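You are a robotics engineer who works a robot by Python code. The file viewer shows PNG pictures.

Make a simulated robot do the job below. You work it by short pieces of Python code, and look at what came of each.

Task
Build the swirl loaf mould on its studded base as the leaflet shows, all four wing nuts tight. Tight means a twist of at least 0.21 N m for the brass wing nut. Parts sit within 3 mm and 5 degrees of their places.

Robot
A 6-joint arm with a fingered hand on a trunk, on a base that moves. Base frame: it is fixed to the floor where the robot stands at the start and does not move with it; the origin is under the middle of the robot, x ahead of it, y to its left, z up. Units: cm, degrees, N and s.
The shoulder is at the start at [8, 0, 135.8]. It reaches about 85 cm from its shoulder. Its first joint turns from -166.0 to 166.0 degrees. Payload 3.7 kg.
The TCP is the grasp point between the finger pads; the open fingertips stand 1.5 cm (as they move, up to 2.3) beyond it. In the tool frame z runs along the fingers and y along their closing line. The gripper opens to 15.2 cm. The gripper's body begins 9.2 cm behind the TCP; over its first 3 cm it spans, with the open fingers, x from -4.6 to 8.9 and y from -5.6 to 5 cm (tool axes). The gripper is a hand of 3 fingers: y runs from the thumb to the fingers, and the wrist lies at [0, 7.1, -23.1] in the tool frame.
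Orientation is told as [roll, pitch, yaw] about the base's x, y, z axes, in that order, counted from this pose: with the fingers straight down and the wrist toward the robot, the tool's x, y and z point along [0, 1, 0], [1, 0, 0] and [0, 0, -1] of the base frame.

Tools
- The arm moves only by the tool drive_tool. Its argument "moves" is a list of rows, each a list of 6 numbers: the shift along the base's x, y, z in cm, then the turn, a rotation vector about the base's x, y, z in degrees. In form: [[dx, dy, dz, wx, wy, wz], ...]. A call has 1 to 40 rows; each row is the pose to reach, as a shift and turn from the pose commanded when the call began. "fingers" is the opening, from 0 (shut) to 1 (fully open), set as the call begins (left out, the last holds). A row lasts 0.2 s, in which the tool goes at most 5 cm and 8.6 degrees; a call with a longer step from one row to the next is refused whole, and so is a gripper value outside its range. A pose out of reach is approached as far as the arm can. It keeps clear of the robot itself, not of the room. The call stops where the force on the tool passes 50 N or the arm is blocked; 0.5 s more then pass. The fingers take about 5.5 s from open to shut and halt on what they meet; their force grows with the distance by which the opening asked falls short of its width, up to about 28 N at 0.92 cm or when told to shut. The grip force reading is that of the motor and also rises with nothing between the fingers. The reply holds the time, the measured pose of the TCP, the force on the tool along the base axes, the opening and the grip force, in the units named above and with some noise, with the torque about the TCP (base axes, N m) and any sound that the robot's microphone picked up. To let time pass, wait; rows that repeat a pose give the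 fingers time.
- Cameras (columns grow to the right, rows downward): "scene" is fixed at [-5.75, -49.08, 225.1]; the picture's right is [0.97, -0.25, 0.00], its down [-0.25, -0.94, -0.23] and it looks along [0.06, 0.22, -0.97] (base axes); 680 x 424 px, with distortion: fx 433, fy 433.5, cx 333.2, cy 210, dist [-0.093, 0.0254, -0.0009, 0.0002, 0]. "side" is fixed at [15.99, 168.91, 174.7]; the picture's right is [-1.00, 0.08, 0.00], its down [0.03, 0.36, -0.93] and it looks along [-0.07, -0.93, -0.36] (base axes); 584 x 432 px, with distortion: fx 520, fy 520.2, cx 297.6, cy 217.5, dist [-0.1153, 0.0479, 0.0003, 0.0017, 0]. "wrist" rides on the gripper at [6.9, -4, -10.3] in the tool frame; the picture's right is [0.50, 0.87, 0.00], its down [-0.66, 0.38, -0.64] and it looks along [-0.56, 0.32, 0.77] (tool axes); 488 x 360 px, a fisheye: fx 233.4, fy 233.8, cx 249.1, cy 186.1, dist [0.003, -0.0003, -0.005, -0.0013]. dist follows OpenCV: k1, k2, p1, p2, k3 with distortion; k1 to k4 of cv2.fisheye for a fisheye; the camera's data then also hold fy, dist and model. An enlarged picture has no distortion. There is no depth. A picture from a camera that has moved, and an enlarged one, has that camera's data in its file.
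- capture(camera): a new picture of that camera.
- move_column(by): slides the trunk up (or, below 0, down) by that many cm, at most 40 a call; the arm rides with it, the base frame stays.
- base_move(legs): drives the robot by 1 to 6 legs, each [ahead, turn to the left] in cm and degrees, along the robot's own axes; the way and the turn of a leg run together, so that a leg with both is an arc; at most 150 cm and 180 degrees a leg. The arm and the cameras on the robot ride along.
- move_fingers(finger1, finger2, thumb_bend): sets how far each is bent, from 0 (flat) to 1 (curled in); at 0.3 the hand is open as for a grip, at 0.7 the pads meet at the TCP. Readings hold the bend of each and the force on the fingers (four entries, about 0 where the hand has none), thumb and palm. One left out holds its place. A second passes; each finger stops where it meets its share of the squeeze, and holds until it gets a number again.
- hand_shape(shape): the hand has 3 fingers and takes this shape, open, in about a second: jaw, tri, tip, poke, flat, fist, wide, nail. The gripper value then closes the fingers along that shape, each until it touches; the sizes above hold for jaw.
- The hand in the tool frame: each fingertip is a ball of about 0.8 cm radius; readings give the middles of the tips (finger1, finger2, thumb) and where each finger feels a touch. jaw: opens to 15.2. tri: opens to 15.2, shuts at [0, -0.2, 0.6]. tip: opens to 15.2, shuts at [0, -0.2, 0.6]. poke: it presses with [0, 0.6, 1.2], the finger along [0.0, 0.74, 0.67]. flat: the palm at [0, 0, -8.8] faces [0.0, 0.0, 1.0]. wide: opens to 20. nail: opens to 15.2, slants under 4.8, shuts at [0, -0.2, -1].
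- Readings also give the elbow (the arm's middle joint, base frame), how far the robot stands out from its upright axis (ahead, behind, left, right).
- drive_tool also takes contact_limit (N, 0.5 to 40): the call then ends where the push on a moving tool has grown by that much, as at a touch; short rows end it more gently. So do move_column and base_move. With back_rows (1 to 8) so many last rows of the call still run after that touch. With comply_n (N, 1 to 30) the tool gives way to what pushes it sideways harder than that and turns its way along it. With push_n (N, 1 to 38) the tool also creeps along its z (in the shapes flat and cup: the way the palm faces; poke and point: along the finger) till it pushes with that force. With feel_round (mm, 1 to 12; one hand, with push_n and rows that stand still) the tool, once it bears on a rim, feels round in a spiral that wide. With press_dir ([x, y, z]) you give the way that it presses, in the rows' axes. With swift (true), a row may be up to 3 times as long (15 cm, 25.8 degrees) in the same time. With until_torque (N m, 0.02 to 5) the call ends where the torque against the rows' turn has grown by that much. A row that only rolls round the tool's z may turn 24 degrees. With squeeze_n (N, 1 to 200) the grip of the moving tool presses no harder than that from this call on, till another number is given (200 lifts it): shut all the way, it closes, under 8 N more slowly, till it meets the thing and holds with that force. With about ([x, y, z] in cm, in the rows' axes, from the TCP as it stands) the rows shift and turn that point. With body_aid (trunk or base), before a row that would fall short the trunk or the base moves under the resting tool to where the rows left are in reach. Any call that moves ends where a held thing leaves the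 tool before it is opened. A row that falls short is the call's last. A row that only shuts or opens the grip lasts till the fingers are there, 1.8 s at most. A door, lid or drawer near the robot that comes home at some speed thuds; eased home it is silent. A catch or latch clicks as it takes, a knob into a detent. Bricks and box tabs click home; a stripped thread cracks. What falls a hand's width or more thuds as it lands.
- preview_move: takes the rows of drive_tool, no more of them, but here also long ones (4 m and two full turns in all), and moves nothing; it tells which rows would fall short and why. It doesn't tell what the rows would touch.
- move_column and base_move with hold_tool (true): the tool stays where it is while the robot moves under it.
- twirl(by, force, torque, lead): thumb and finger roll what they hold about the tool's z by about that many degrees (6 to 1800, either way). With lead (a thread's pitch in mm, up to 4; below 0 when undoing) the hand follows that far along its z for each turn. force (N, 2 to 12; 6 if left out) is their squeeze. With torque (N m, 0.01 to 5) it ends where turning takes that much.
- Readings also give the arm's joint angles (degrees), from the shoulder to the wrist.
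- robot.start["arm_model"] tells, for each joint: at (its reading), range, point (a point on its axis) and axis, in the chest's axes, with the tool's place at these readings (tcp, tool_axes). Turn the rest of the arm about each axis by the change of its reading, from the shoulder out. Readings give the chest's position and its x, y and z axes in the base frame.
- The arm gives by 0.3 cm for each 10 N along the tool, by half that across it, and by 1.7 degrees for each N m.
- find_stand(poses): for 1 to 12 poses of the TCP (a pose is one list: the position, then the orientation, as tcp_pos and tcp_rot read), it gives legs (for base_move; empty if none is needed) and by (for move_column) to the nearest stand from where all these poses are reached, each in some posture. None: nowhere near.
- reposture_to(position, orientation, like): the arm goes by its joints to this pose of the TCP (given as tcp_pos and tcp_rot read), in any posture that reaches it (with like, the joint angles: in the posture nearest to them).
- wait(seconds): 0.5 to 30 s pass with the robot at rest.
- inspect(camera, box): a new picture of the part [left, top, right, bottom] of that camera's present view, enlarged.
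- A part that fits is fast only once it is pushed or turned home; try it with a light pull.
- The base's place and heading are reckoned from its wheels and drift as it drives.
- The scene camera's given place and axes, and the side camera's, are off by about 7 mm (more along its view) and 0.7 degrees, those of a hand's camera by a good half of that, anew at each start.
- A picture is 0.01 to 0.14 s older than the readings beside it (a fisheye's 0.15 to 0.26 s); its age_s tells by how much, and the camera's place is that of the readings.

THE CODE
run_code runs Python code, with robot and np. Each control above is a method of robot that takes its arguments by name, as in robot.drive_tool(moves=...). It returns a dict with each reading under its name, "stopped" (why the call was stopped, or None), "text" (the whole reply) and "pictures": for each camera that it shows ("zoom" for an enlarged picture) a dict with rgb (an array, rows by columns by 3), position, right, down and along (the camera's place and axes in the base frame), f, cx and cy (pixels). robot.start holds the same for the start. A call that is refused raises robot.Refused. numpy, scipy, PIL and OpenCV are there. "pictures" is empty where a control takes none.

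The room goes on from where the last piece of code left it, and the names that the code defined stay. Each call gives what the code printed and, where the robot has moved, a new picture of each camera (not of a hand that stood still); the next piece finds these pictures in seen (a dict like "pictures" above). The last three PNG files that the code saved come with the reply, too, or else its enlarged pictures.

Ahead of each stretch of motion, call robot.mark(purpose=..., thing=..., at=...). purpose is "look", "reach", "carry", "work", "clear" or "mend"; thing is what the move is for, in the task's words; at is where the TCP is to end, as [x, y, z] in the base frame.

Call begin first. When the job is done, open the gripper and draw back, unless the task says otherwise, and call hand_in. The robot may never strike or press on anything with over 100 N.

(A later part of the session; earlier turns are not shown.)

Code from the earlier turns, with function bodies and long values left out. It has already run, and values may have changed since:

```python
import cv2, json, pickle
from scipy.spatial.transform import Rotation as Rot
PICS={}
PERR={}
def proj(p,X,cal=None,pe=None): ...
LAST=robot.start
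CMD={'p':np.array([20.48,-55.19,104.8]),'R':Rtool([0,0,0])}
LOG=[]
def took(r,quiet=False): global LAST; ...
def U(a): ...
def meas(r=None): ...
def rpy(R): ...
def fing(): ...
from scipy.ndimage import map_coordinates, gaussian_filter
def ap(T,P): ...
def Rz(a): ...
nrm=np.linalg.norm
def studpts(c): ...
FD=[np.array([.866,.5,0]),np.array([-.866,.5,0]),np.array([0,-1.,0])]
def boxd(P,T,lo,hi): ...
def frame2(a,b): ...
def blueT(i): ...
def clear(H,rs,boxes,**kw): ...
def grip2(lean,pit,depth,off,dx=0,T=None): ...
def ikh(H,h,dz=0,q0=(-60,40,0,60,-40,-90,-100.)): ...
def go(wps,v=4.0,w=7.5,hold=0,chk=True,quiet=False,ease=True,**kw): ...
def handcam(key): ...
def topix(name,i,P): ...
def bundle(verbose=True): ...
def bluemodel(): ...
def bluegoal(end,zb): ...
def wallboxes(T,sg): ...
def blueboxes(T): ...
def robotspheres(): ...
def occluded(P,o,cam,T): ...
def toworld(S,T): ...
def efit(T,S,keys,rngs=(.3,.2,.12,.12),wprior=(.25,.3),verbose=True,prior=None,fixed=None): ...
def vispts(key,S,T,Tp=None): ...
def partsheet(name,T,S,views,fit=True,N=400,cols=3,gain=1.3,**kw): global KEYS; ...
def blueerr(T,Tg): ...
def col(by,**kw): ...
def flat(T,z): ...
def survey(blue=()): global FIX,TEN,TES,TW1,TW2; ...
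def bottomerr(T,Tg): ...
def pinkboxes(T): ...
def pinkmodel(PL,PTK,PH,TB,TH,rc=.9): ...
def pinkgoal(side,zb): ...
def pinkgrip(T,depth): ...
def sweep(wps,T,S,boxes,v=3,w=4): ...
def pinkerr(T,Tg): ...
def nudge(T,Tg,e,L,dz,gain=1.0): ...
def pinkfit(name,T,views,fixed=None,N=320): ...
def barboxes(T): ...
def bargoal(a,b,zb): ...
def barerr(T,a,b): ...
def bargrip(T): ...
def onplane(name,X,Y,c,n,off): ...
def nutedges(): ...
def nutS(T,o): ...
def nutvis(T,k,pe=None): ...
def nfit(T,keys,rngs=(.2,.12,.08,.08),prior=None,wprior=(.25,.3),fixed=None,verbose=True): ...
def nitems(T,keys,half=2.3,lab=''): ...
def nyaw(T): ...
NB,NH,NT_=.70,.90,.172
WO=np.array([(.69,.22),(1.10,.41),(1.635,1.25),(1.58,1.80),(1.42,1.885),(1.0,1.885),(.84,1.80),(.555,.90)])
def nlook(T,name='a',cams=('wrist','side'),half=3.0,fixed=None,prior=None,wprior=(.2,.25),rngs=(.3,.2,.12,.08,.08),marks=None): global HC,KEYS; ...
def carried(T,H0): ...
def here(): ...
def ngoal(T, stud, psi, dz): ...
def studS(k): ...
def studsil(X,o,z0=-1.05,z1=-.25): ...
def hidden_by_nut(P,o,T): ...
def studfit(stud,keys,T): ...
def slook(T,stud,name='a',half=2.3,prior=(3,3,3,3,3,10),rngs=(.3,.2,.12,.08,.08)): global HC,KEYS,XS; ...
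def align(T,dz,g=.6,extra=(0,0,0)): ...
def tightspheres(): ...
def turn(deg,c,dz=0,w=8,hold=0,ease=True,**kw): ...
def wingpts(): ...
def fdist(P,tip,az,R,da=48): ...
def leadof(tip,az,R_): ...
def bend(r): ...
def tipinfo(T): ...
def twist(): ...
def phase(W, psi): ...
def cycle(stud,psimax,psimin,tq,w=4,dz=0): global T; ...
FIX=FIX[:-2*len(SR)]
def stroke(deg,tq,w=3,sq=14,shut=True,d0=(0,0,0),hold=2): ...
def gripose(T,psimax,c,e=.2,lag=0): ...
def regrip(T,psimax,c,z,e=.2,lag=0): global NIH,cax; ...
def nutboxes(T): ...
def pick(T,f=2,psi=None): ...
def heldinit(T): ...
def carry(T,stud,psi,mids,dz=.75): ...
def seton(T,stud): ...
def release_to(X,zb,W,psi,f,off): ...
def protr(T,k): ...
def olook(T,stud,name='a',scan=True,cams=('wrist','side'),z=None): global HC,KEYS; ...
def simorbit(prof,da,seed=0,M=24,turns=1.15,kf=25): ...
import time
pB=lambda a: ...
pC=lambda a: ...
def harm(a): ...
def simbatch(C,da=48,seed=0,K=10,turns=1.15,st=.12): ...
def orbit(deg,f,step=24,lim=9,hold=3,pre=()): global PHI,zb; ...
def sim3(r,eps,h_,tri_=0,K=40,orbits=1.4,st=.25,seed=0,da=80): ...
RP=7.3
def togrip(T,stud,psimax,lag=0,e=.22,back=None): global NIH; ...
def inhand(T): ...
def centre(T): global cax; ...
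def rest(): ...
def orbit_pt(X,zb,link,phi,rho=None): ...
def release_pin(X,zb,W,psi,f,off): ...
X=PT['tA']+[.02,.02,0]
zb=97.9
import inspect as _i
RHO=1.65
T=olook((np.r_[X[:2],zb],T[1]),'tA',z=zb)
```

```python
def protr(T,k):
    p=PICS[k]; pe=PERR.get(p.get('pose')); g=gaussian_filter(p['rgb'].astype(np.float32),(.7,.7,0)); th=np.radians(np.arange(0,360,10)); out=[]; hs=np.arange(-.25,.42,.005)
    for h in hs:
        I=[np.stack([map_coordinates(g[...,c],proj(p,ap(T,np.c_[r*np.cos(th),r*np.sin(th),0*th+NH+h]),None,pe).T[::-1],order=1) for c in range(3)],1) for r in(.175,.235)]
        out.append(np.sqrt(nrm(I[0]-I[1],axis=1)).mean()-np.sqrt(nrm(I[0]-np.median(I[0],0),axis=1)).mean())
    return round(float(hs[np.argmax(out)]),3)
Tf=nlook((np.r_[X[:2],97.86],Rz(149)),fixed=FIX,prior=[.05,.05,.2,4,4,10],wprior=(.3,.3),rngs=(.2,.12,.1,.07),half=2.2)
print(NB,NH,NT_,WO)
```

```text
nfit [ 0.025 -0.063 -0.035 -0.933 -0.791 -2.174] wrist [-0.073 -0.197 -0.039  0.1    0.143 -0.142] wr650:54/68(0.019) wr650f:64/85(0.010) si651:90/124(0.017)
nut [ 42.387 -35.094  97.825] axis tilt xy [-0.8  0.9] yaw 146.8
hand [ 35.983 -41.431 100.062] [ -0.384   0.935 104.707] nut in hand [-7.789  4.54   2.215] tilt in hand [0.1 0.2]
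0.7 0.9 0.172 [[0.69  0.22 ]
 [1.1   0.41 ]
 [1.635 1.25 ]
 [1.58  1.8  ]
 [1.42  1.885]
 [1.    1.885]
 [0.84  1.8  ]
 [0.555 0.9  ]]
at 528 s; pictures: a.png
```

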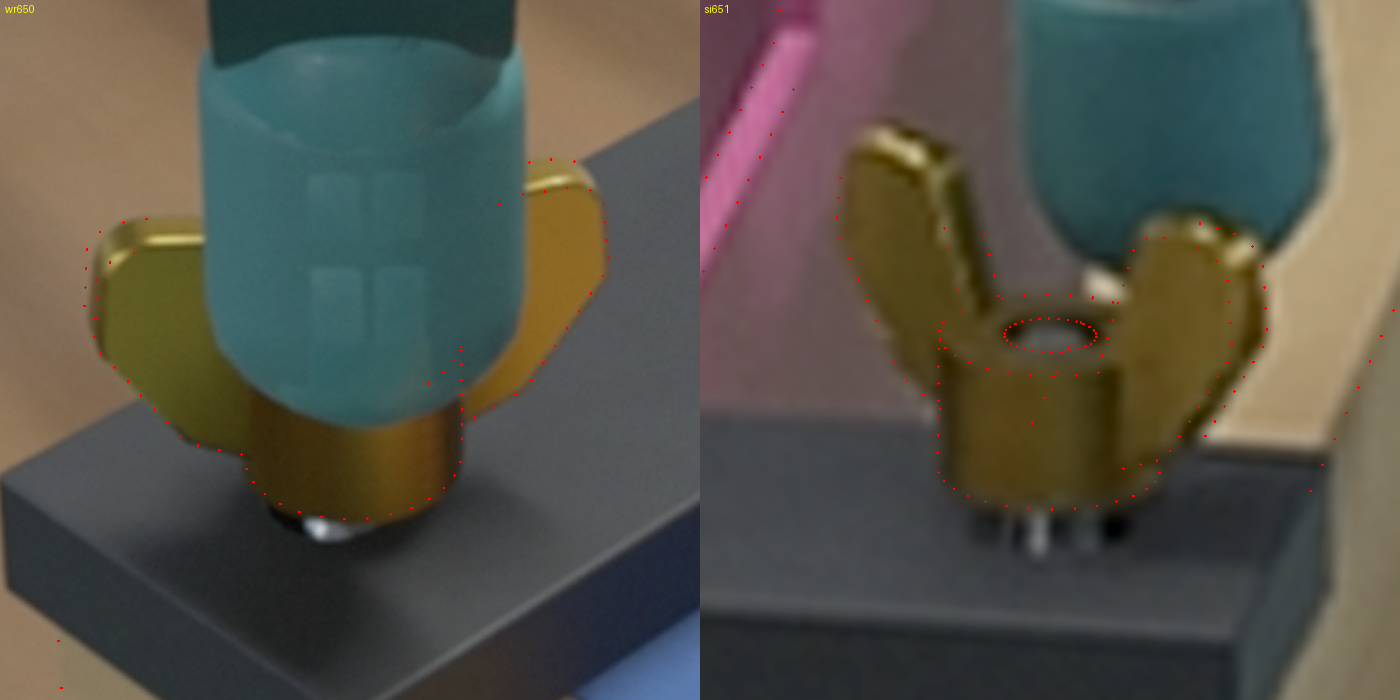

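```python
r_=robot.preview_move(moves=[[0,0,0,0,0,0]]); print(r_['text'])
r_=robot.preview_move(moves=[[0,0,0,0,0,0],[150,0,0,0,0,0]]); print(r_['text'])
for r_ in LOG[-32:]:
    print(r_['clock'],r_['tcp_pos'],r_['tcp_rot'],r_['force'],r_['wrist_torque'],r_['chest position'][2],str(r_['stopped'])[:30])
```

```text
every row is in reach
fingertips at the last pose, as now bent (base frame): [[33.7, -40.6, 101.0], [41.5, -35.6, 99.8], [36.5, -43.5, 101.0]]
would fall short: row 2 (row 2: the arm is stretched; short by 117.1 cm and 0.0 degrees; no clear posture reaches the last pose from here; with body_aid the robot looks for a place from which the rows are in reach)
fingertips at the last pose, as now bent (base frame): [[183.7, -40.6, 101.0], [191.5, -35.6, 99.8], [186.5, -43.5, 101.0]]
449.0 [50.23, -36.54, 101.47] [0.1, 0.0, 105.8] [-0.2, 0.1, -0.3] [0.01, -0.02, 0.01] 146.93 None
450.0 [50.24, -36.54, 101.47] [0.1, 0.0, 105.8] [-0.3, -0.4, -0.1] [-0.02, 0.03, 0.03] 146.93 None
451.0 [50.23, -36.54, 101.47] [0.1, 0.0, 105.8] [-0.3, 0.0, -0.2] [-0.01, -0.03, 0.03] 146.93 None
452.0 [50.23, -36.54, 101.47] [0.1, 0.0, 105.8] [-0.7, 0.7, 0.4] [-0.02, 0.0, -0.02] 146.93 None
453.0 [50.23, -36.54, 101.47] [0.1, 0.0, 105.8] [-0.1, -0.2, 0.5] [0.0, 0.01, -0.01] 146.93 None
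454.0 [50.23, -36.54, 101.47] [0.1, 0.0, 105.8] [-0.2, 0.7, 0.3] [-0.02, 0.04, -0.04] 146.93 None
455.2 [50.24, -36.54, 101.47] [0.1, 0.0, 105.8] [0.3, 0.6, 0.1] [-0.01, 0.0, -0.01] 146.93 None
456.9 [48.16, -38.74, 101.16] [0.1, 0.0, 105.8] [0.3, -0.1, -0.5] [0.03, -0.02, 0.03] 146.93 None
462.2 [46.76, -42.96, 99.5] [0.3, 0.3, 105.3] [-0.5, -4.7, 2.8] [0.15, -0.17, -0.15] 146.79 stopped in row 23: the force o
467.6 [52.62, -35.4, 101.25] [0.2, -0.1, 147.1] [-0.5, 0.0, 0.3] [0.0, -0.02, 0.03] 146.89 None
469.7 [52.56, -35.32, 97.49] [0.2, -0.1, 147.5] [-0.2, 1.0, 0.6] [-0.01, -0.02, -0.01] 146.89 None
478.2 [52.83, -35.06, 97.38] [0.4, 0.2, 64.1] [-1.6, 3.5, 0.3] [0.03, -0.02, 0.13] 146.75 None
481.9 [52.67, -35.9, 97.72] [0.5, 0.2, 120.8] [-0.1, -0.1, -0.7] [0.0, 0.02, 0.02] 146.82 None
490.0 [52.14, -35.82, 97.33] [0.8, -0.1, 85.9] [-5.5, -2.1, 0.3] [0.02, -0.01, 0.23] 146.89 None
490.5 [52.14, -35.82, 97.33] [0.8, -0.1, 85.9] [-5.4, -1.4, -0.3] [0.04, -0.01, 0.21] 146.89 None
493.4 [52.05, -35.67, 97.3] [0.5, -0.2, 73.4] [-2.0, -1.6, 0.0] [0.02, -0.06, 0.25] 146.81 None
493.9 [52.05, -35.67, 97.3] [0.5, -0.2, 73.4] [-3.2, -1.3, -0.9] [0.04, -0.01, 0.28] 146.81 None
496.2 [51.98, -35.55, 97.28] [0.4, 0.0, 64.0] [-6.0, 0.1, 0.2] [0.04, -0.09, 0.31] 146.9 None
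496.7 [51.98, -35.55, 97.28] [0.4, 0.0, 63.9] [-5.6, -0.9, 0.3] [0.01, -0.1, 0.27] 146.9 None
499.2 [51.93, -35.37, 97.22] [0.6, -0.1, 64.5] [-0.1, 2.6, 0.6] [-0.02, -0.04, -0.03] 146.82 None
503.2 [46.19, 3.23, 89.14] [0.3, -0.2, 129.2] [0.9, 0.4, -0.4] [0.01, -0.03, -0.03] 146.81 None
505.9 [45.89, 3.57, 86.73] [0.0, 0.3, 129.2] [-0.3, 0.3, 0.1] [-0.02, 0.0, 0.0] 146.81 stopped in row 11: the force o
507.7 [45.91, 3.53, 86.57] [-0.1, 0.2, 129.2] [0.7, 1.2, 1.7] [0.04, 0.0, 0.0] 146.81 None
509.2 [45.95, 3.55, 87.28] [0.0, 0.3, 129.2] [0.2, -0.7, 0.2] [-0.03, 0.0, 0.03] 146.81 None
512.7 [42.19, -34.93, 99.26] [-4.5, 0.1, 130.1] [0.5, 0.2, -0.1] [0.0, -0.01, 0.02] 146.81 None
513.8 [42.23, -35.06, 98.69] [-3.1, 0.6, 130.2] [-0.4, -0.4, -0.2] [-0.04, -0.02, 0.0] 146.81 None
515.3 [42.25, -35.14, 97.6] [-3.1, 0.6, 130.2] [0.3, 0.6, -0.1] [0.03, 0.03, 0.05] 145.82 the force on the tool changed 
516.8 [42.22, -35.12, 97.61] [-3.3, 0.7, 106.0] [-0.7, -0.3, -0.3] [0.02, 0.0, 0.03] 145.81 None
520.0 [35.69, -41.78, 100.14] [0.0, 0.3, 106.3] [-0.6, 0.3, 0.0] [0.0, -0.02, 0.0] 145.81 None
521.3 [35.71, -41.75, 100.12] [0.1, 0.3, 106.3] [-0.5, -0.1, -0.2] [0.0, 0.01, 0.0] 145.81 None
522.1 [35.72, -41.75, 100.13] [0.1, 0.3, 106.3] [0.1, 0.3, -0.5] [-0.01, 0.01, 0.01] 145.81 None
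527.9 [35.94, -41.23, 100.0] [-0.4, 0.9, 104.8] [-0.2, 0.7, 1.3] [-0.04, 0.01, 0.0] 145.81 stopped in row 26: the force o
at 528 s; pictures: scene, wrist, side
```

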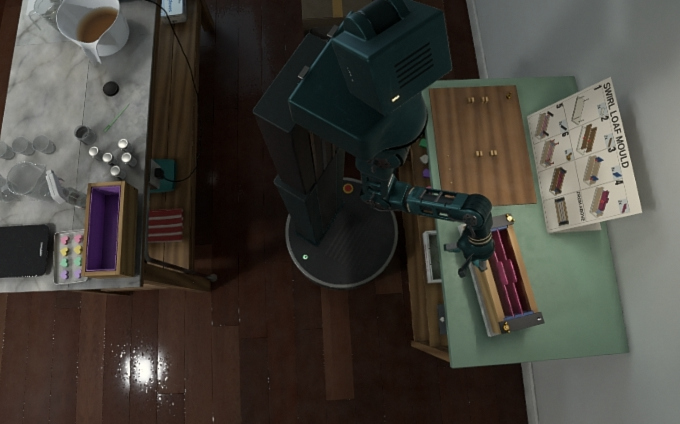

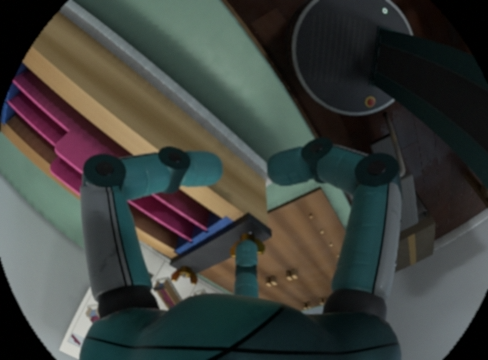

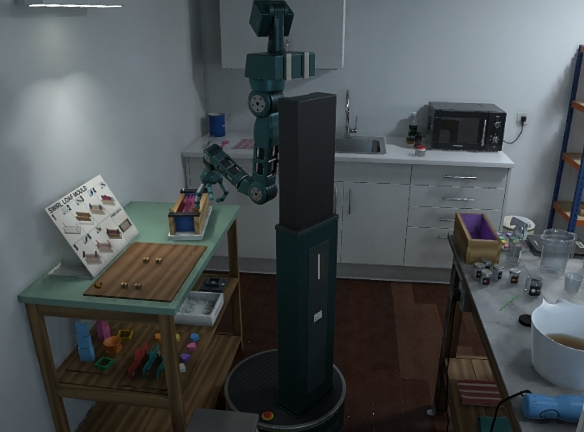

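```python
import re
def cmdpose(n=10):
    A=[]
    for i in range(n):
        d=(i-(n-1)/2)*.1/n
        t=robot.preview_move(moves=[[d,d,d,0,0,0]])['text']; A.append(np.array(json.loads(re.search(r'base frame\): (\[\[.*\]\])',t).group(1)))-d)
    A=np.mean(A,0); B=np.array(LAST['fingertips']); R=Rot.align_vectors(A-A.mean(0),B-B.mean(0))[0].as_matrix(); p=A.mean(0)-R@B.mean(0)
    return p,R,A
p_,R_,A_=cmdpose(); print(p_,rpy(R_),A_); print(CMD['p'],rpy(CMD['R'])); print(meas()[0],rpy(meas()[1])); print(ap(meas(),np.array(LAST['fingertips'])))
```

```text
[ 35.854 -41.234  99.951] [ -0.064   0.624 105.151] [[ 33.68 -40.62 100.95]
 [ 41.54 -35.6   99.75]
 [ 36.52 -43.48 101.02]]
[ 35.783 -41.314  99.886] [  0.   0. 106.]
[ 35.927 -41.21  100.063] [ -0.377   0.926 104.816]
[[ 33.734 -40.532 101.041]
 [ 41.614 -35.643  99.885]
 [ 36.622 -43.471 101.142]]
at 528 s; pictures: scene, wrist, side
```

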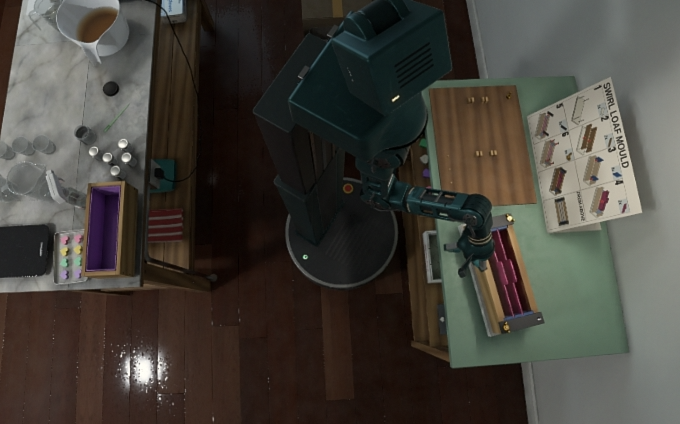

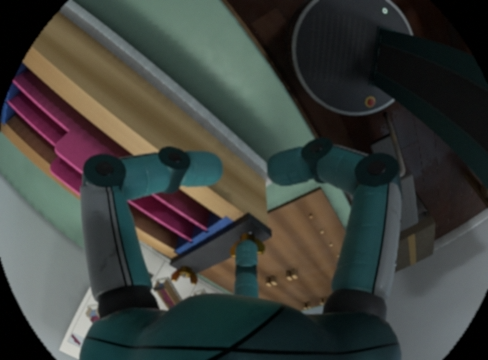

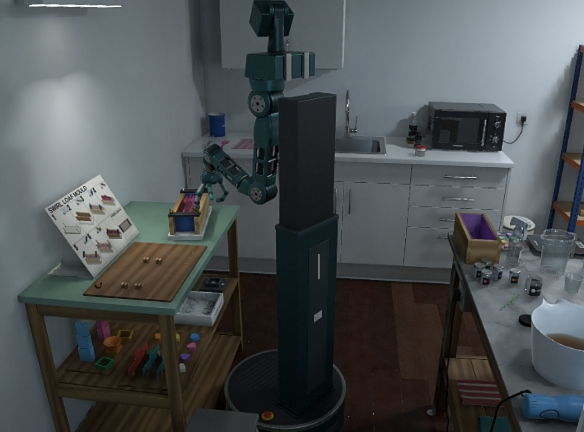

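```python
CMD['p'],CMD['R']=p_,R_; OFF=np.array([-.03,-.05,.05]); LINK=45; zb=97.83; PHI=215.
robot.mark(purpose='work',thing='brass wing nut',at=CMD['p'].round(2).tolist())
took(robot.move_fingers(finger2=bend(RP))); fing()
if abs(np.hypot(*LAST['fingertips'][1][:2])-7.35)<.15:
    print(orbit(130,1,step=10,lim=7,hold=3)); fing(); print(LAST.get('mean force'))
T=olook((np.r_[X[:2],zb],T[1]),'tA',z=zb); tipinfo(T)
```

```text
t 529.2 pos [ 35.91 -41.26  99.91] rot [ -0.3   0.8 104.9] F [-0.2 -0.3 -0.8] T [0.   0.02 0.02] w 2.52 ff 0.2 [0.1 0.  0.  0.  0.  0. ]  
    mean force: [0.3, 0.47, 1.18]
  r [2.281 6.958 2.382] z [-1.01  0.79 -1.04] [0.68, 0.38, 0.51]
Traceback (most recent call last):
  File "code193", line 6, in <module>
    T=olook((np.r_[X[:2],zb],T[1]),'tA',z=zb); tipinfo(T)
  File "code160", line 11, in olook
    for w in range(0,180,12): tryit(0*v,w)
                              ~~~~~^^^^^^^
  File "code160", line 8, in tryit
    T1=nfit((S0+d,Rz(w)),ks[:1],rngs=(.22,.1,.07),prior=[1,1,.02,.2,.2,15],wprior=(.01,.01),verbose=False); sc.append((nfit.score,nyaw(T1),T1))
ValueError: need at least one array to concatenate
at 529 s; pictures: scene, wrist, side, 1339_zoom.png, 1341_zoom.png, 1342_zoom.png
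```

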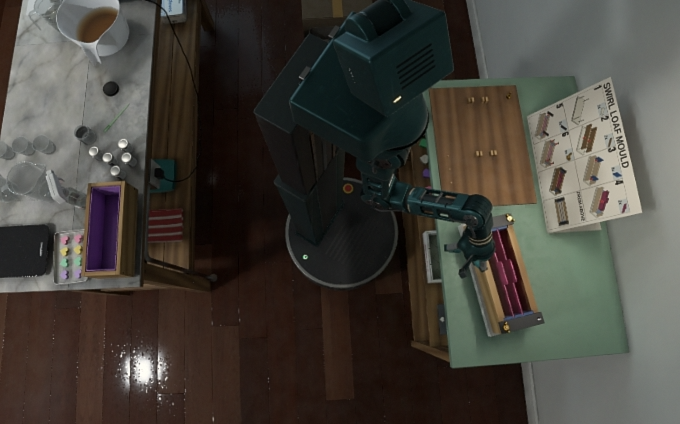

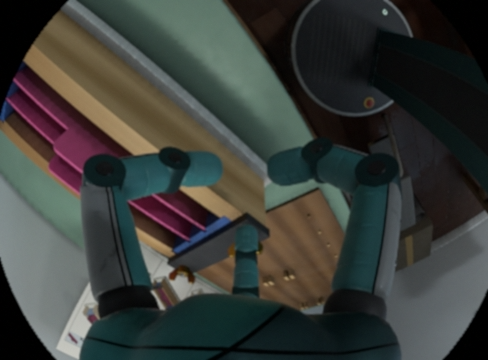

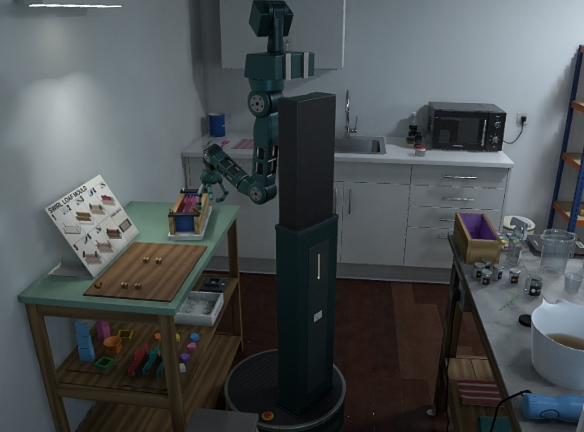

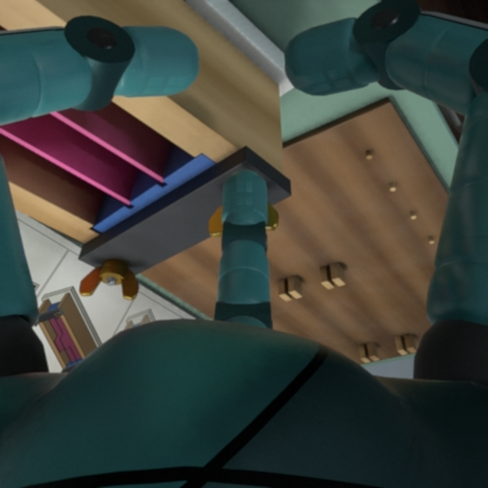

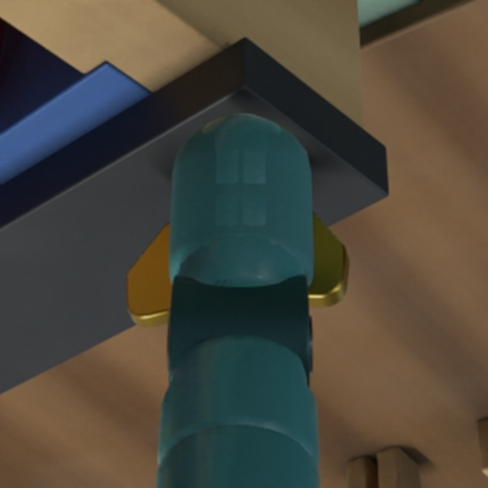

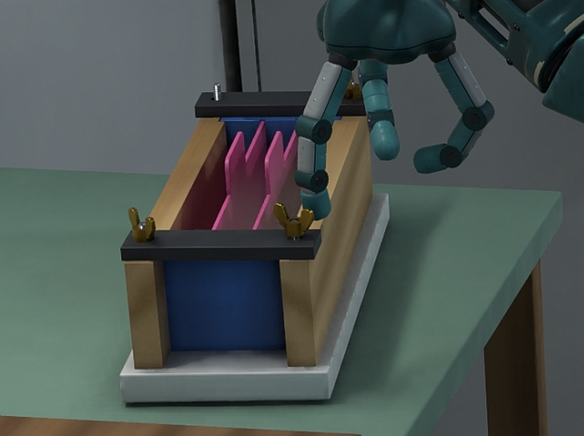

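```python
def sdpoly(P,V):
    A=V; E=np.roll(V,-1,0)-V; D=P[...,None,:]-A; t=np.clip((D*E).sum(-1)/(E*E).sum(-1),0,1); C=A+t[...,None]*E; d=nrm(P[...,None,:]-C,axis=-1); i=d.argmin(-1)
    C=np.take_along_axis(C,i[...,None,None],-2)[...,0,:]; cr=E[:,0]*D[...,1]-E[:,1]*D[...,0]; ins=(cr>0).all(-1)|(cr<0).all(-1)
    return np.where(ins[...,None],P,C)
BO=np.array([[-.1,0],[.7,0],[.6,.9],[-.1,.9]])
def simpin(cfg,K=40,orbits=2,st=.4,seed=0,eo=.25):
    n=len(cfg); rg=np.random.default_rng(seed); tl=lambda a:np.concatenate([a]*n)
    mu=tl(rg.uniform(.3,1.3,K)); Rr=tl(rg.uniform(.78,.86,K)); off=tl(rg.uniform(-1,1,(K,3))*[eo*1.3,eo*.8,.15]); kf=tl(rg.uniform(8,25,K)[:,None]*[1,1.5,1.2])
    rho=np.repeat([c[0] for c in cfg],K); h=np.repeat([c[1] for c in cfg],K); M=n*K; I=np.arange(M)
    a0=tl(rg.uniform(0,2*np.pi,K)); th=a0-np.pi/2; th0=th.copy(); d=np.zeros((M,3)); ft=np.zeros((3,M,3)); peak=np.zeros(M); prev=None; S=np.array([0,.12,.25,.4,.6])
    for a_ in np.radians(np.arange(0,360*orbits+50,st)):
        rr=rho+.5*max(0,1-a_/.3); o=np.c_[rr*np.cos(a0-a_),rr*np.sin(a0-a_),h]+off+d; tq=0; Fs=0
        for j in range(3):
            if j<2:
                c,s=np.cos(th+j*np.pi),np.sin(th+j*np.pi); x=c*o[:,0]+s*o[:,1]; y=-s*o[:,0]+c*o[:,1]; Q=np.stack([x[:,None]+0*S,o[:,2:]+S],-1); C=sdpoly(Q,WO); i=nrm(Q-C,axis=-1).argmin(1); Q,C=Q[I,i],C[I,i]; yc=np.clip(y,-.16,.16)
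                Pc=np.c_[c*C[:,0]-s*yc,s*C[:,0]+c*yc,C[:,1]]; V=Pc-np.c_[o[:,:2],Q[:,1]]
            else:
                r=np.hypot(o[:,0],o[:,1]); C=sdpoly(np.c_[r,np.maximum(o[:,2],.5)],BO); Pc=np.c_[o[:,:2]*(C[:,0]/r)[:,None],C[:,1]]; V=Pc-o
            D=nrm(V,axis=1); nn=V/np.maximum(D,1e-6)[:,None]; fn=np.maximum(0,Rr-D)*100
            if prev is not None: ft[j]+=100*((o-prev[0])-np.c_[-Pc[:,1],Pc[:,0],0*th]*(th-prev[1])[:,None])
            ft[j]-=nn*(ft[j]*nn).sum(1)[:,None]; ft[j]*=np.minimum(1,mu*fn/np.maximum(nrm(ft[j],axis=1),1e-9))[:,None]; F=nn*fn[:,None]+ft[j]; tq=tq+Pc[:,0]*F[:,1]-Pc[:,1]*F[:,0]; Fs=Fs+F
        prev=(o,th.copy()); th=th+np.sign(tq)*np.maximum(0,abs(tq)-3.3)/700; d=d+(-Fs-kf*d)/250; peak=np.maximum(peak,nrm(Fs,axis=1))
    adv=np.degrees(th0-th).reshape(n,K); peak=peak.reshape(n,K)
    for c,a,p in zip(cfg,adv,peak): print(c,'peak',np.percentile(p,[50,80,100]).round(1),'over9',(p>9).sum(),'lost',(a<360*orbits-100).sum(),'bad',((p>9)|(a<360*orbits-100)).sum())
t0=time.time(); simpin([(r,h) for h in(1.1,1.25,1.4,1.55) for r in(1.35,1.45,1.55,1.65,1.75)],orbits=1.2); print(time.time()-t0)
```

```text
(1.35, 1.1) peak [19.5 24.4 36.1] over9 40 lost 8 bad 40
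(1.45, 1.1) peak [16.4 22.1 35.4] over9 39 lost 7 bad 39
(1.55, 1.1) peak [13.5 18.9 34.6] over9 39 lost 1 bad 39
(1.65, 1.1) peak [11.4 16.1 29.3] over9 36 lost 1 bad 36
(1.75, 1.1) peak [10.2 14.2 19.1] over9 31 lost 0 bad 31
(1.35, 1.25) peak [18.6 25.9 35.1] over9 40 lost 10 bad 40
(1.45, 1.25) peak [15.7 22.1 34.7] over9 39 lost 8 bad 39
(1.55, 1.25) peak [13.2 19.7 30.4] over9 39 lost 6 bad 39
(1.65, 1.25) peak [11.4 17.3 24.2] over9 36 lost 1 bad 36
(1.75, 1.25) peak [10.2 14.8 24.1] over9 31 lost 1 bad 31
(1.35, 1.4) peak [19.9 26.  40.8] over9 40 lost 17 bad 40
(1.45, 1.4) peak [15.8 24.  32.2] over9 39 lost 12 bad 39
(1.55, 1.4) peak [13.8 21.7 34.1] over9 39 lost 10 bad 39
(1.65, 1.4) peak [11.7 20.2 34.8] over9 36 lost 7 bad 36
(1.75, 1.4) peak [10.3 20.2 26.2] over9 31 lost 6 bad 32
(1.35, 1.55) peak [22.4 30.2 43.2] over9 40 lost 25 bad 40
(1.45, 1.55) peak [19.5 30.1 42.1] over9 39 lost 21 bad 39
(1.55, 1.55) peak [14.7 24.8 44.2] over9 39 lost 15 bad 39
(1.65, 1.55) peak [12.  24.  37.3] over9 36 lost 12 bad 36
(1.75, 1.55) peak [10.3 21.8 36.6] over9 31 lost 10 bad 32
6.7635393142700195
at 529 s; pictures: none, as the robot has not moved
```

```python
t0=time.time(); simpin([(r,h) for h in(1.1,1.25,1.4,1.55) for r in(1.55,1.65,1.75,1.85,1.95)],orbits=1.2,st=.07); print(time.time()-t0)
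```

```text
(1.55, 1.1) peak [6.  7.3 9. ] over9 0 lost 0 bad 0
(1.65, 1.1) peak [4.9 6.1 7.5] over9 0 lost 0 bad 0
(1.75, 1.1) peak [4.4 5.4 6.4] over9 0 lost 0 bad 0
(1.85, 1.1) peak [4.1 4.9 5.7] over9 0 lost 1 bad 1
(1.95, 1.1) peak [3.8 4.4 5.2] over9 0 lost 4 bad 4
(1.55, 1.25) peak [5.7 7.  8.7] over9 0 lost 0 bad 0
(1.65, 1.25) peak [4.9 6.1 7.3] over9 0 lost 0 bad 0
(1.75, 1.25) peak [4.4 5.4 6.5] over9 0 lost 0 bad 0
(1.85, 1.25) peak [4.1 4.9 5.9] over9 0 lost 1 bad 1
(1.95, 1.25) peak [3.8 4.4 5.2] over9 0 lost 4 bad 4
(1.55, 1.4) peak [ 5.4  7.1 19.3] over9 1 lost 1 bad 1
(1.65, 1.4) peak [4.9 6.1 8.6] over9 0 lost 0 bad 0
(1.75, 1.4) peak [4.4 5.4 6.9] over9 0 lost 0 bad 0
(1.85, 1.4) peak [4.1 4.9 5.9] over9 0 lost 1 bad 1
(1.95, 1.4) peak [3.8 4.4 5.2] over9 0 lost 5 bad 5
(1.55, 1.55) peak [ 5.4  7.9 32. ] over9 6 lost 2 bad 6
(1.65, 1.55) peak [ 4.9  6.1 23.2] over9 1 lost 1 bad 1
(1.75, 1.55) peak [4.4 5.4 7. ] over9 0 lost 0 bad 0
(1.85, 1.55) peak [4.1 4.9 5.9] over9 0 lost 1 bad 1
(1.95, 1.55) peak [3.8 4.5 5.3] over9 0 lost 6 bad 6
38.93641972541809
at 529 s; pictures: none, as the robot has not moved
```

```python
HP=1.28
def orbit_pt(X,zb,link,phi,rho=None): return np.r_[(X+(rho or RHO)*U(phi))[:2],zb+HP]
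RHO=1.72; RT=7.18; OFF=np.array([-.03,-.05,-.11]); PHI=222.
print(orbit(400,1,step=16,lim=9,hold=3)); fing(); print(LAST.get('mean force'))
T=olook((np.r_[X[:2],zb],Rz(PHI-40)),'tA',scan=False,z=zb); tipinfo(T)
```

```text
j3 min 120 j5 min -92 j6 -148..-142 elbow z min 111
t 535.3 pos [ 35.55 -40.23  99.75] rot [  0.    0.9 105.1] F [-1.  -1.6  0. ] T [-0.05  0.03  0.02] w 2.51 ff 0.8 [0.1 1.4 0.  0.1 0.  0. ]  
    mean force: [-2.2, -3.0, -0.98]
    touch: [-, [-7.53, 4.1, 0.05], -]
    joints allow a turn about the tool's z of: [40.0, -20.0]
  went 400, phi -178 az 223 zb 97.72 dev [-0.063 -0.023 -0.009]
None
  r [2.281 7.618 2.382] z [-1.01  0.48 -1.04] [0.68, 0.34, 0.51]
[-2.2, -3.0, -0.98]
[(71, 127), (71, 126), (71, 127), (71, 127)]
nfit [ 0.028 -0.064  0.038 -0.086 -0.322 -3.516] wrist [-0.15  -0.164 -0.06   0.071 -0.013 -0.054] wr655:57/89(0.023) wr655f:93/166(0.023) wr656:86/91(0.012) wr656f:41/46(0.017) si657:46/66(0.015)
nut z 97.757 dxy [ 0.028 -0.024] W 123.0 stand-out 0.005 | hand-cmd [-0.215 -0.226 -0.012] in hand [-8.113  3.301  1.921]
  rho 10.26 phi -153 h 2.96 nut frame [ 1.121 10.188  3.005]
  rho 1.57 phi 177 h 1.43 nut frame [0.921 1.265 1.442]
  rho 9.80 phi -130 h 3.05 nut frame [-2.912  9.345  3.073]
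at 535 s; pictures: scene, wrist, side, a.png
```

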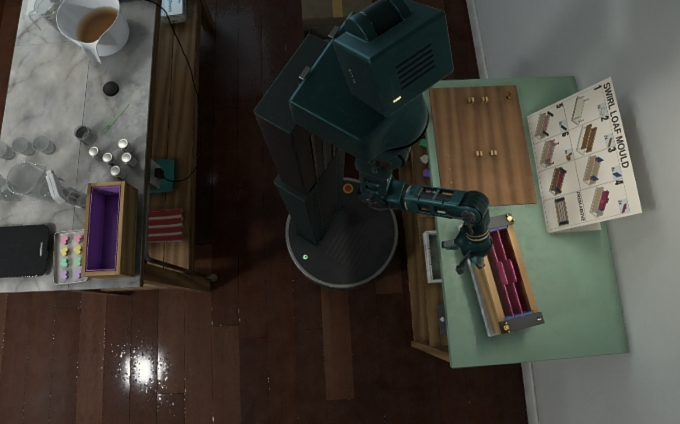

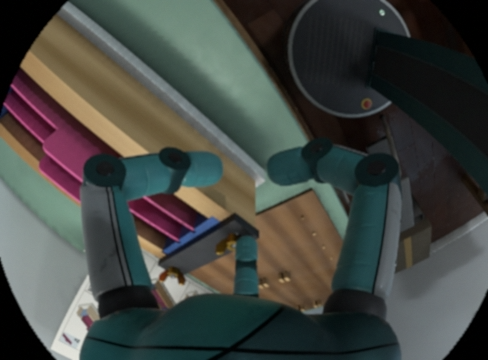

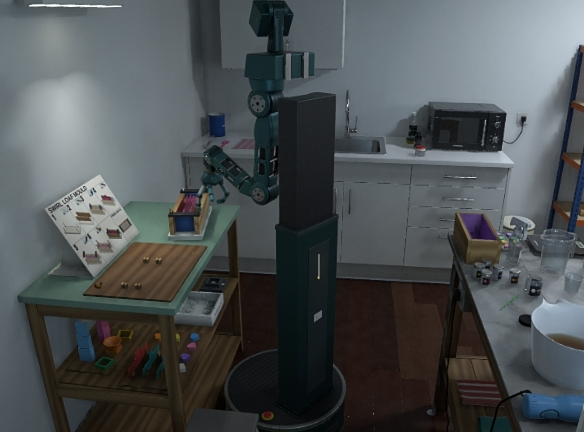

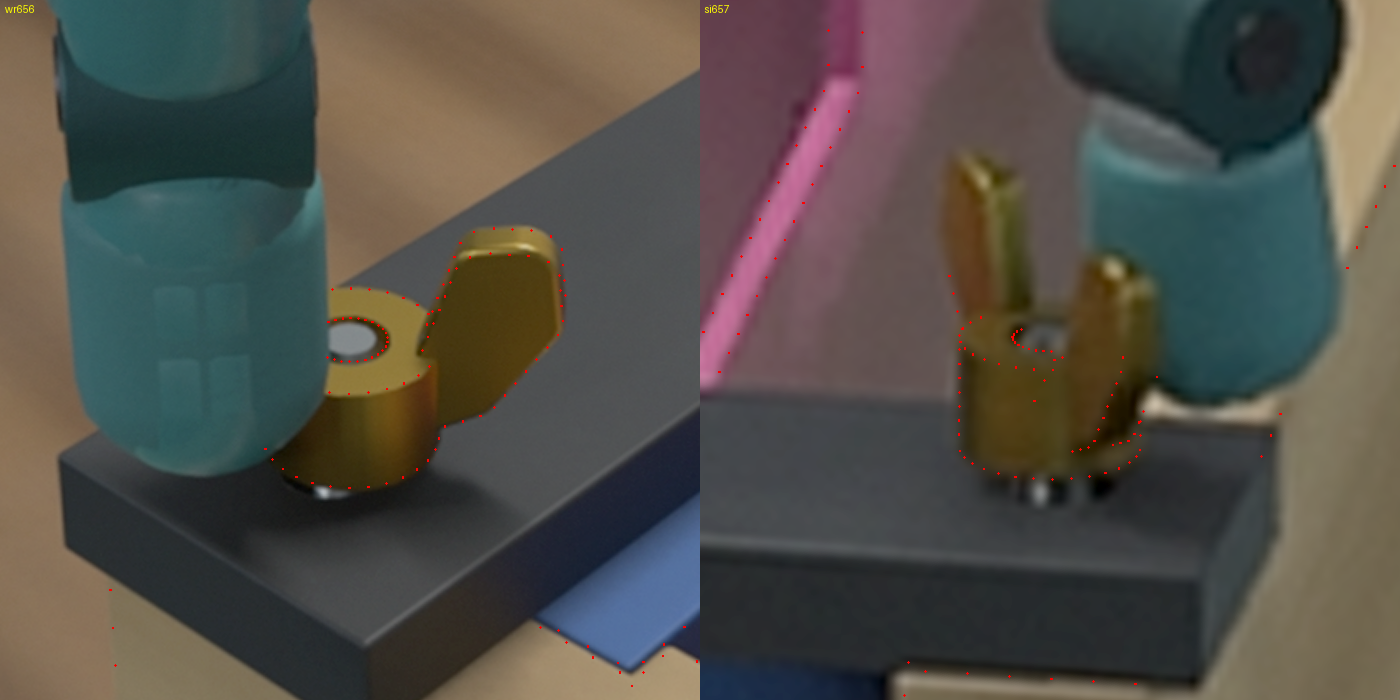

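```python
RT=7.3; OFF=np.array([-.04,-.06,-.05]); zb=97.77
print(orbit(720,1,step=18,lim=9,hold=0)); fing(); print(LAST.get('mean force'))
T=olook((np.r_[X[:2],zb],Rz(PHI-58)),'tA',scan=False,z=zb); tipinfo(T)
```

```text
j3 min 120 j5 min -92 j6 -148..-142 elbow z min 111
t 544.6 pos [ 35.94 -41.12  99.71] rot [ -0.4   1.3 103.9] F [ 3.2 -1.4  0.2] T [ 0.03 -0.05 -0.33] w 2.51 ff 2.6 [0. 5. 0. 0. 0. 0.] STOP stopped in row 40: the force on the tool changed by as much as was asked; the commanded pose now lies on the row's line, as far along as the tool got
    touch: [-, [-7.75, 4.99, 0.72], -]
    joints allow a turn about the tool's z of: [50.0, -20.0]
    stopped in row 40: the force on the tool changed by as much as was asked; the commanded pose now lies on the row's line, as far along as the tool got
  went 686, phi -864 az 189 zb 97.58 dev [0.095 0.068 0.175]
stopped in row 40: the force on the tool changed by as much as was asked; the commanded pose now lies on the row's line, as far along as the tool got
  r [2.281 8.797 2.382] z [-1.01  0.18 -1.04] [0.68, 0.28, 0.51]
None
[(63, -180), (61, 153), (59, 177), (58, 167)]
nfit [ 0.048 -0.004  0.006 -0.179  0.158  2.251] wrist [ 0.     0.038 -0.066 -0.041 -0.195  0.326] wr658:46/61(0.015) wr658f:120/187(0.017) wr659:55/66(0.011) wr659f:19/31(0.025) si660:21/39(0.028)
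nut z 97.586 dxy [0.048 0.036] W 2.7 stand-out 0.085 | hand-cmd [0.163 0.045 0.12 ] in hand [-7.648  4.377  2.047]
  rho 10.11 phi -148 h 3.03 nut frame [8.804 4.989 2.995]
  rho 0.04 phi -59 h 1.87 nut frame [-0.015  0.043  1.869]
  rho 10.10 phi -124 h 3.18 nut frame [6.085 8.082 3.135]
at 545 s; pictures: scene, wrist, side, a.png
```

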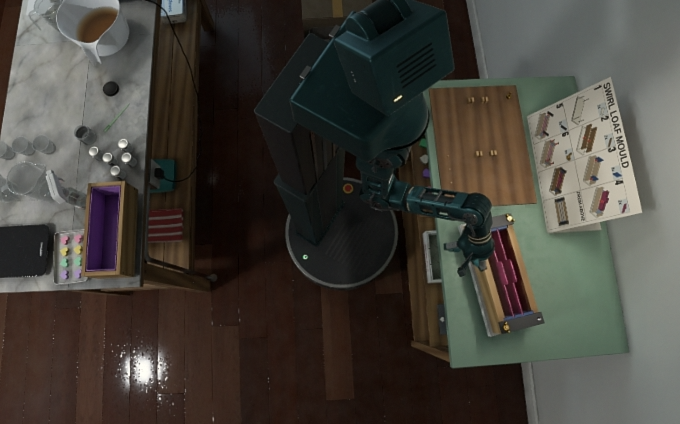

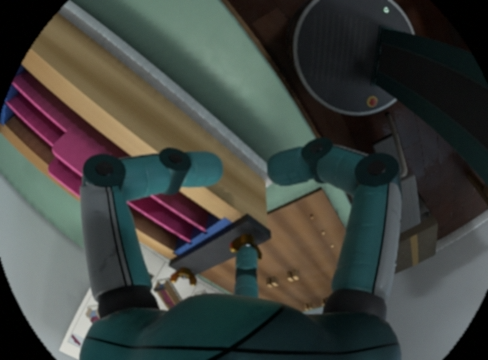

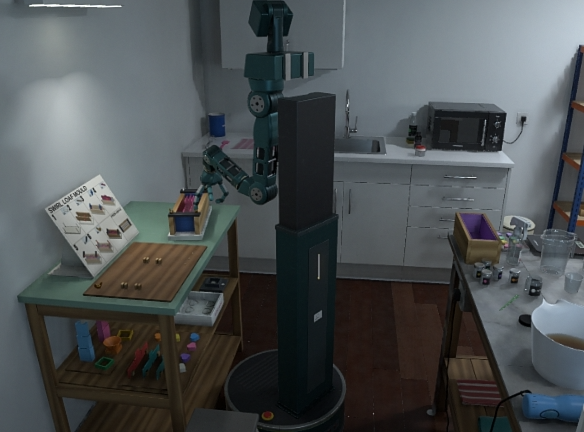

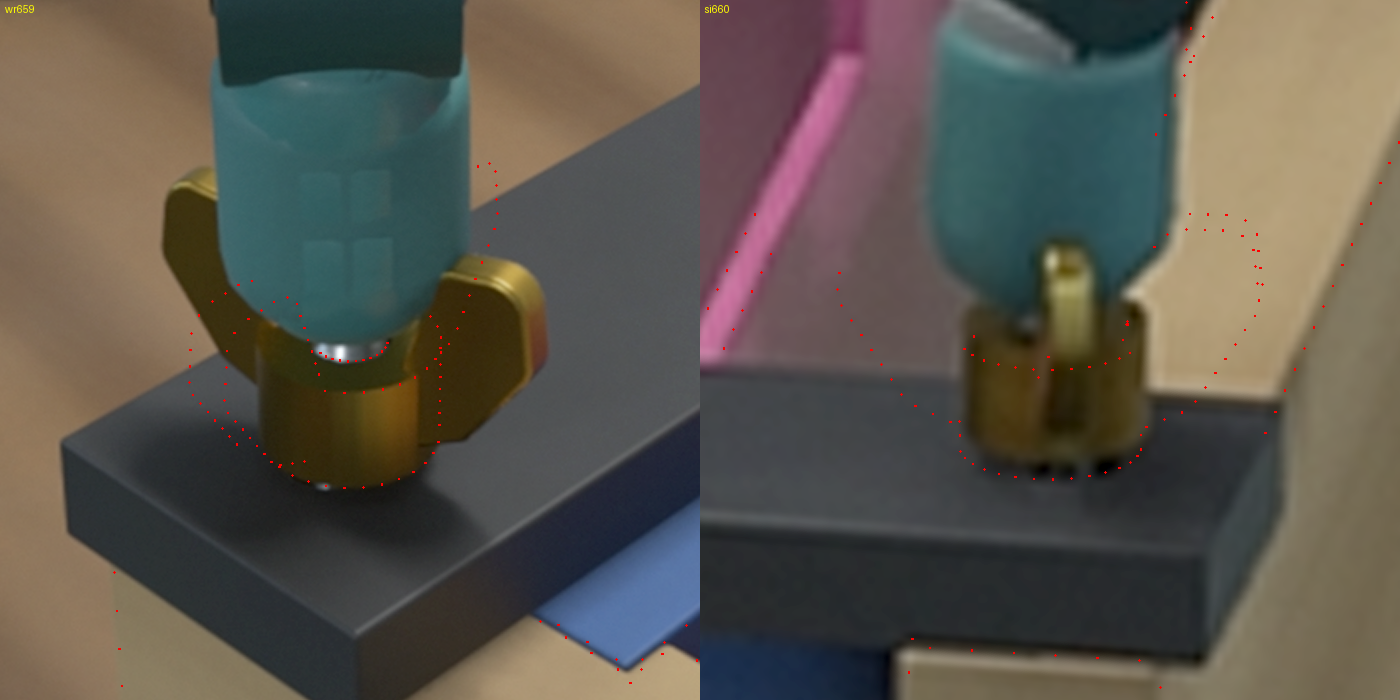

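```python
p_,R_,A_=cmdpose(); print(p_,rpy(R_)); CMD['p'],CMD['R']=p_,R_
robot.mark(purpose='mend',thing='brass wing nut',at=(p_+[0,0,1.3]).round(2).tolist())
go([(p_+[.05,-.05,1.3],None)],v=.5,hold=0); fing()
took(robot.move_fingers(finger2=bend(RP))); fing()
T=olook((np.r_[X[:2],97.67],Rz(100)),'tA',scan=False); tipinfo(T)
```

```text
[ 35.657 -40.888  99.566] [ -0.641   0.267 105.545]
  j3 min 126 j5 min -91 j6 -150..-149 elbow z min 111
t 545.7 pos [ 35.7  -40.88 100.95] rot [ -0.3   0.9 105.2] F [ 0.4 -0.1 -0.5] T [ 0.   -0.02  0.  ] w 2.51 ff 0.0 [0.1 0.  0.  0.  0.  0.1]  
    joints allow a turn about the tool's z of: [40.0, -20.0]
  dev [0.016 0.063 0.029] [-0.676  0.137 -0.325]
  r [2.281 8.405 2.382] z [-1.01  0.2  -1.04] [0.68, 0.3, 0.51]
t 546.6 pos [ 35.74 -40.87 100.94] rot [ -0.3   0.8 105.3] F [-0.3 -0.8  0. ] T [ 0.   -0.01  0.01] w 2.56 ff 0.0 [0.1 0.  0.  0.  0.1 0.1]  
    mean force: [-0.09, 0.25, -0.06]
  r [2.281 7.536 2.382] z [-1.01  0.65 -1.04] [0.68, 0.35, 0.51]
[(62, 106), (62, 106), (62, 106), (62, 106)]
nfit [ 0.013 -0.073  0.044 -0.219 -0.149 -0.982] wrist [ 0.019 -0.022 -0.061  0.046  0.051  0.115] wr661:58/70(0.019) wr661f:105/173(0.024) wr662:67/71(0.010) wr662f:19/36(0.027) si663:82/120(0.018)
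nut z 97.714 dxy [ 0.013 -0.033] W 104.8 stand-out -0.09 | hand-cmd [ 0.169 -0.014 -0.045] in hand [-7.778  3.985  3.117]
  rho 10.13 phi -149 h 4.09 nut frame [-2.85   9.715  4.09 ]
  rho 1.29 phi -157 h 2.46 nut frame [-0.197  1.271  2.461]
  rho 9.96 phi -125 h 4.18 nut frame [-6.408  7.639  4.163]
at 547 s; pictures: scene, wrist, side, a.png
```

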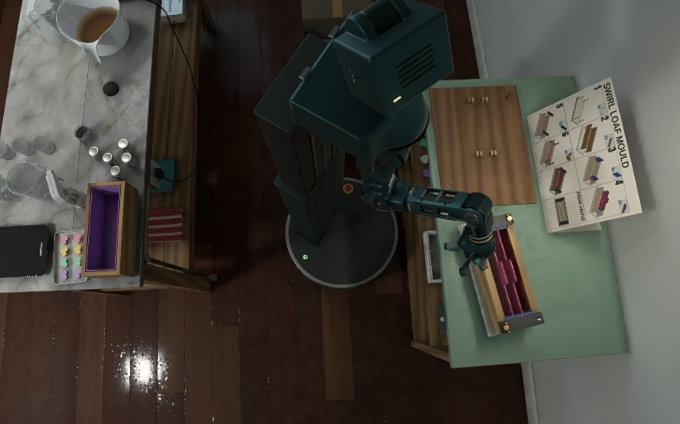

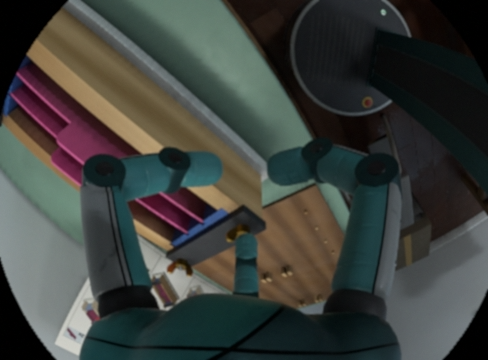

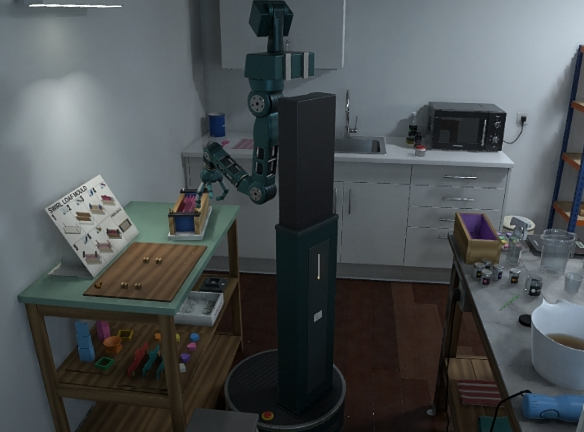

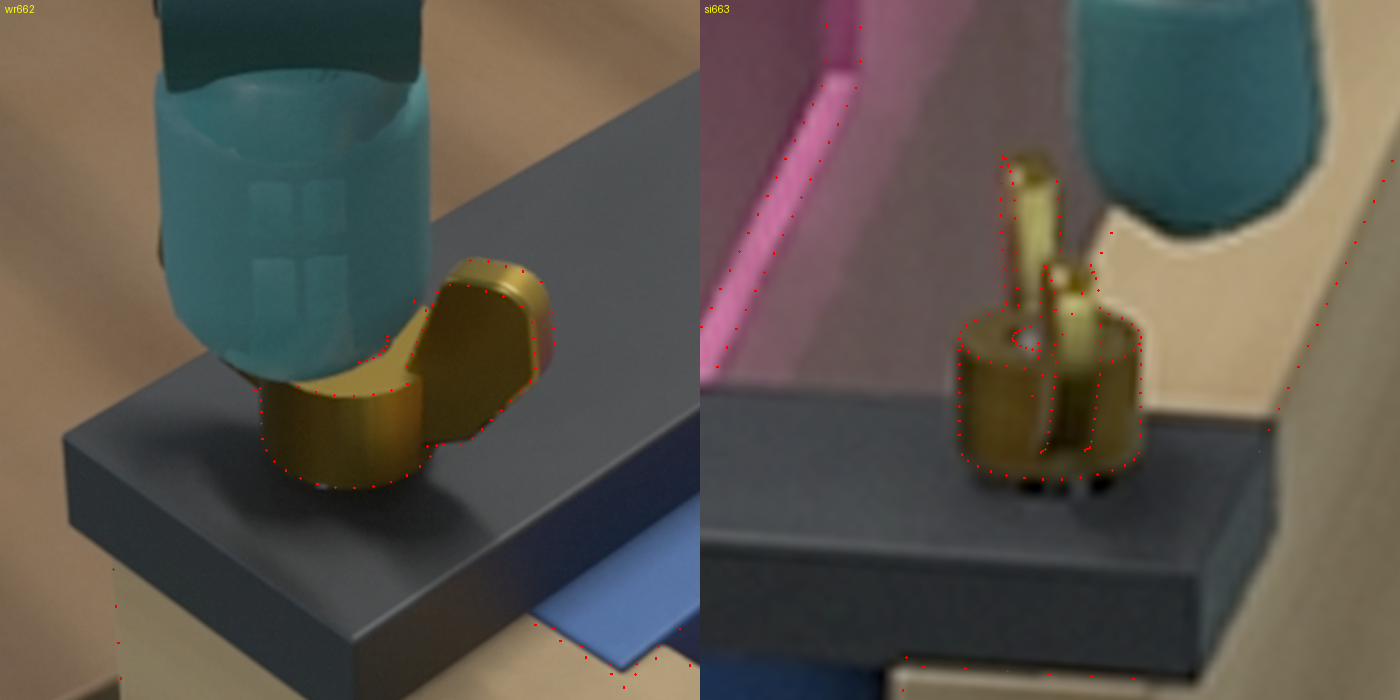

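```python
p_,R_,A_=cmdpose(); CMD['p'],CMD['R']=p_,R_; tip_=np.array(LAST['fingertips'][1])
print(p_,rpy(R_),'cam-cmd tip',ap(HC,tip_)-A_[1],'meas-cmd tip',ap(meas(),tip_)-A_[1])
OFF=((ap(HC,tip_)+ap(meas(),tip_))/2-A_[1])*.5+[0,-.03,-.03]; print(OFF)
RT=np.hypot(*tip_[:2])+.13; RHO=1.75; zb=97.70; PHI=185.; LINK=45.3
P=orbit_pt(X,zb,LINK,PHI,1.9)-CMD['R']@(FD[1]*RT+[0,0,.6])-OFF; print(P)
robot.mark(purpose='work',thing='brass wing nut',at=P.round(2).tolist())
go([(P+[0,0,.7],None),(P,None)],v=.5,contact_limit=5); 
if not LAST['stopped']:
    print(orbit(140,1,step=14,lim=9,hold=3)); fing(); print(LAST.get('mean force'))
T=olook((np.r_[X[:2],zb],Rz(PHI-45)),'tA',scan=False,z=zb); tipinfo(T)
```

```text
[ 35.715 -40.955 100.864] [ -0.58    0.421 104.945] cam-cmd tip [ 0.11   0.031 -0.076] meas-cmd tip [0.03  0.086 0.   ]
[ 0.035 -0.001 -0.049]
[ 35.003 -40.609  99.59 ]
  j3 min 126 j5 min -91 j6 -149..-148 elbow z min 111
t 548.0 pos [ 35.22 -40.58  99.65] rot [ -0.3   0.9 105.4] F [-0.5 -0.7 -0.9] T [-0.04 -0.01  0.01] w 2.56 ff 0.0 [0. 0. 0. 0. 0. 0.]  
    joints allow a turn about the tool's z of: [50.0, -20.0]
  dev [0.165 0.045 0.038] [-0.483  0.14   0.383]
  j3 min 123 j5 min -91 j6 -147..-143 elbow z min 111
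t 551.1 pos [ 38.43 -39.16  99.65] rot [ -0.4   0.9 105. ] F [ 3.3 -1.1 -0.3] T [-0.03  0.   -0.13] w 2.56 ff 0.9 [0.  2.3 0.1 0.1 0.  0.1]  
    mean force: [3.74, 2.09, 0.82]
    touch: [-, [-5.5, 3.72, 0.69], -]
    joints allow a turn about the tool's z of: [40.0, -30.0]
  went 140, phi 45 az 0 zb 97.66 dev [0.338 0.084 0.112]
None
  r [2.281 7.032 2.382] z [-1.01  0.7  -1.04] [0.68, 0.37, 0.51]
[3.74, 2.09, 0.82]
[(87, 12), (85, 8), (84, 16), (83, -4)]
nfit [ 0.013 -0.082  0.04   0.102 -0.033 -0.12 ] wrist [-0.023  0.067  0.082  0.053  0.127 -0.166] wr664:57/106(0.026) wr664f:110/155(0.013) wr665:84/118(0.017) wr665f:19/26(0.011) si666:39/75(0.024)
nut z 97.701 dxy [ 0.013 -0.042] W 11.5 stand-out 0.07 | hand-cmd [0.285 0.119 0.26 ] in hand [-4.819  2.877  2.101]
  rho 6.97 phi -152 h 3.09 nut frame [-6.666 -2.032  3.099]
  rho 1.42 phi 41 h 1.40 nut frame [1.243 0.701 1.398]
  rho 7.05 phi -117 h 3.18 nut frame [-4.415 -5.482  3.197]
at 551 s; pictures: scene, wrist, side, a.png
```

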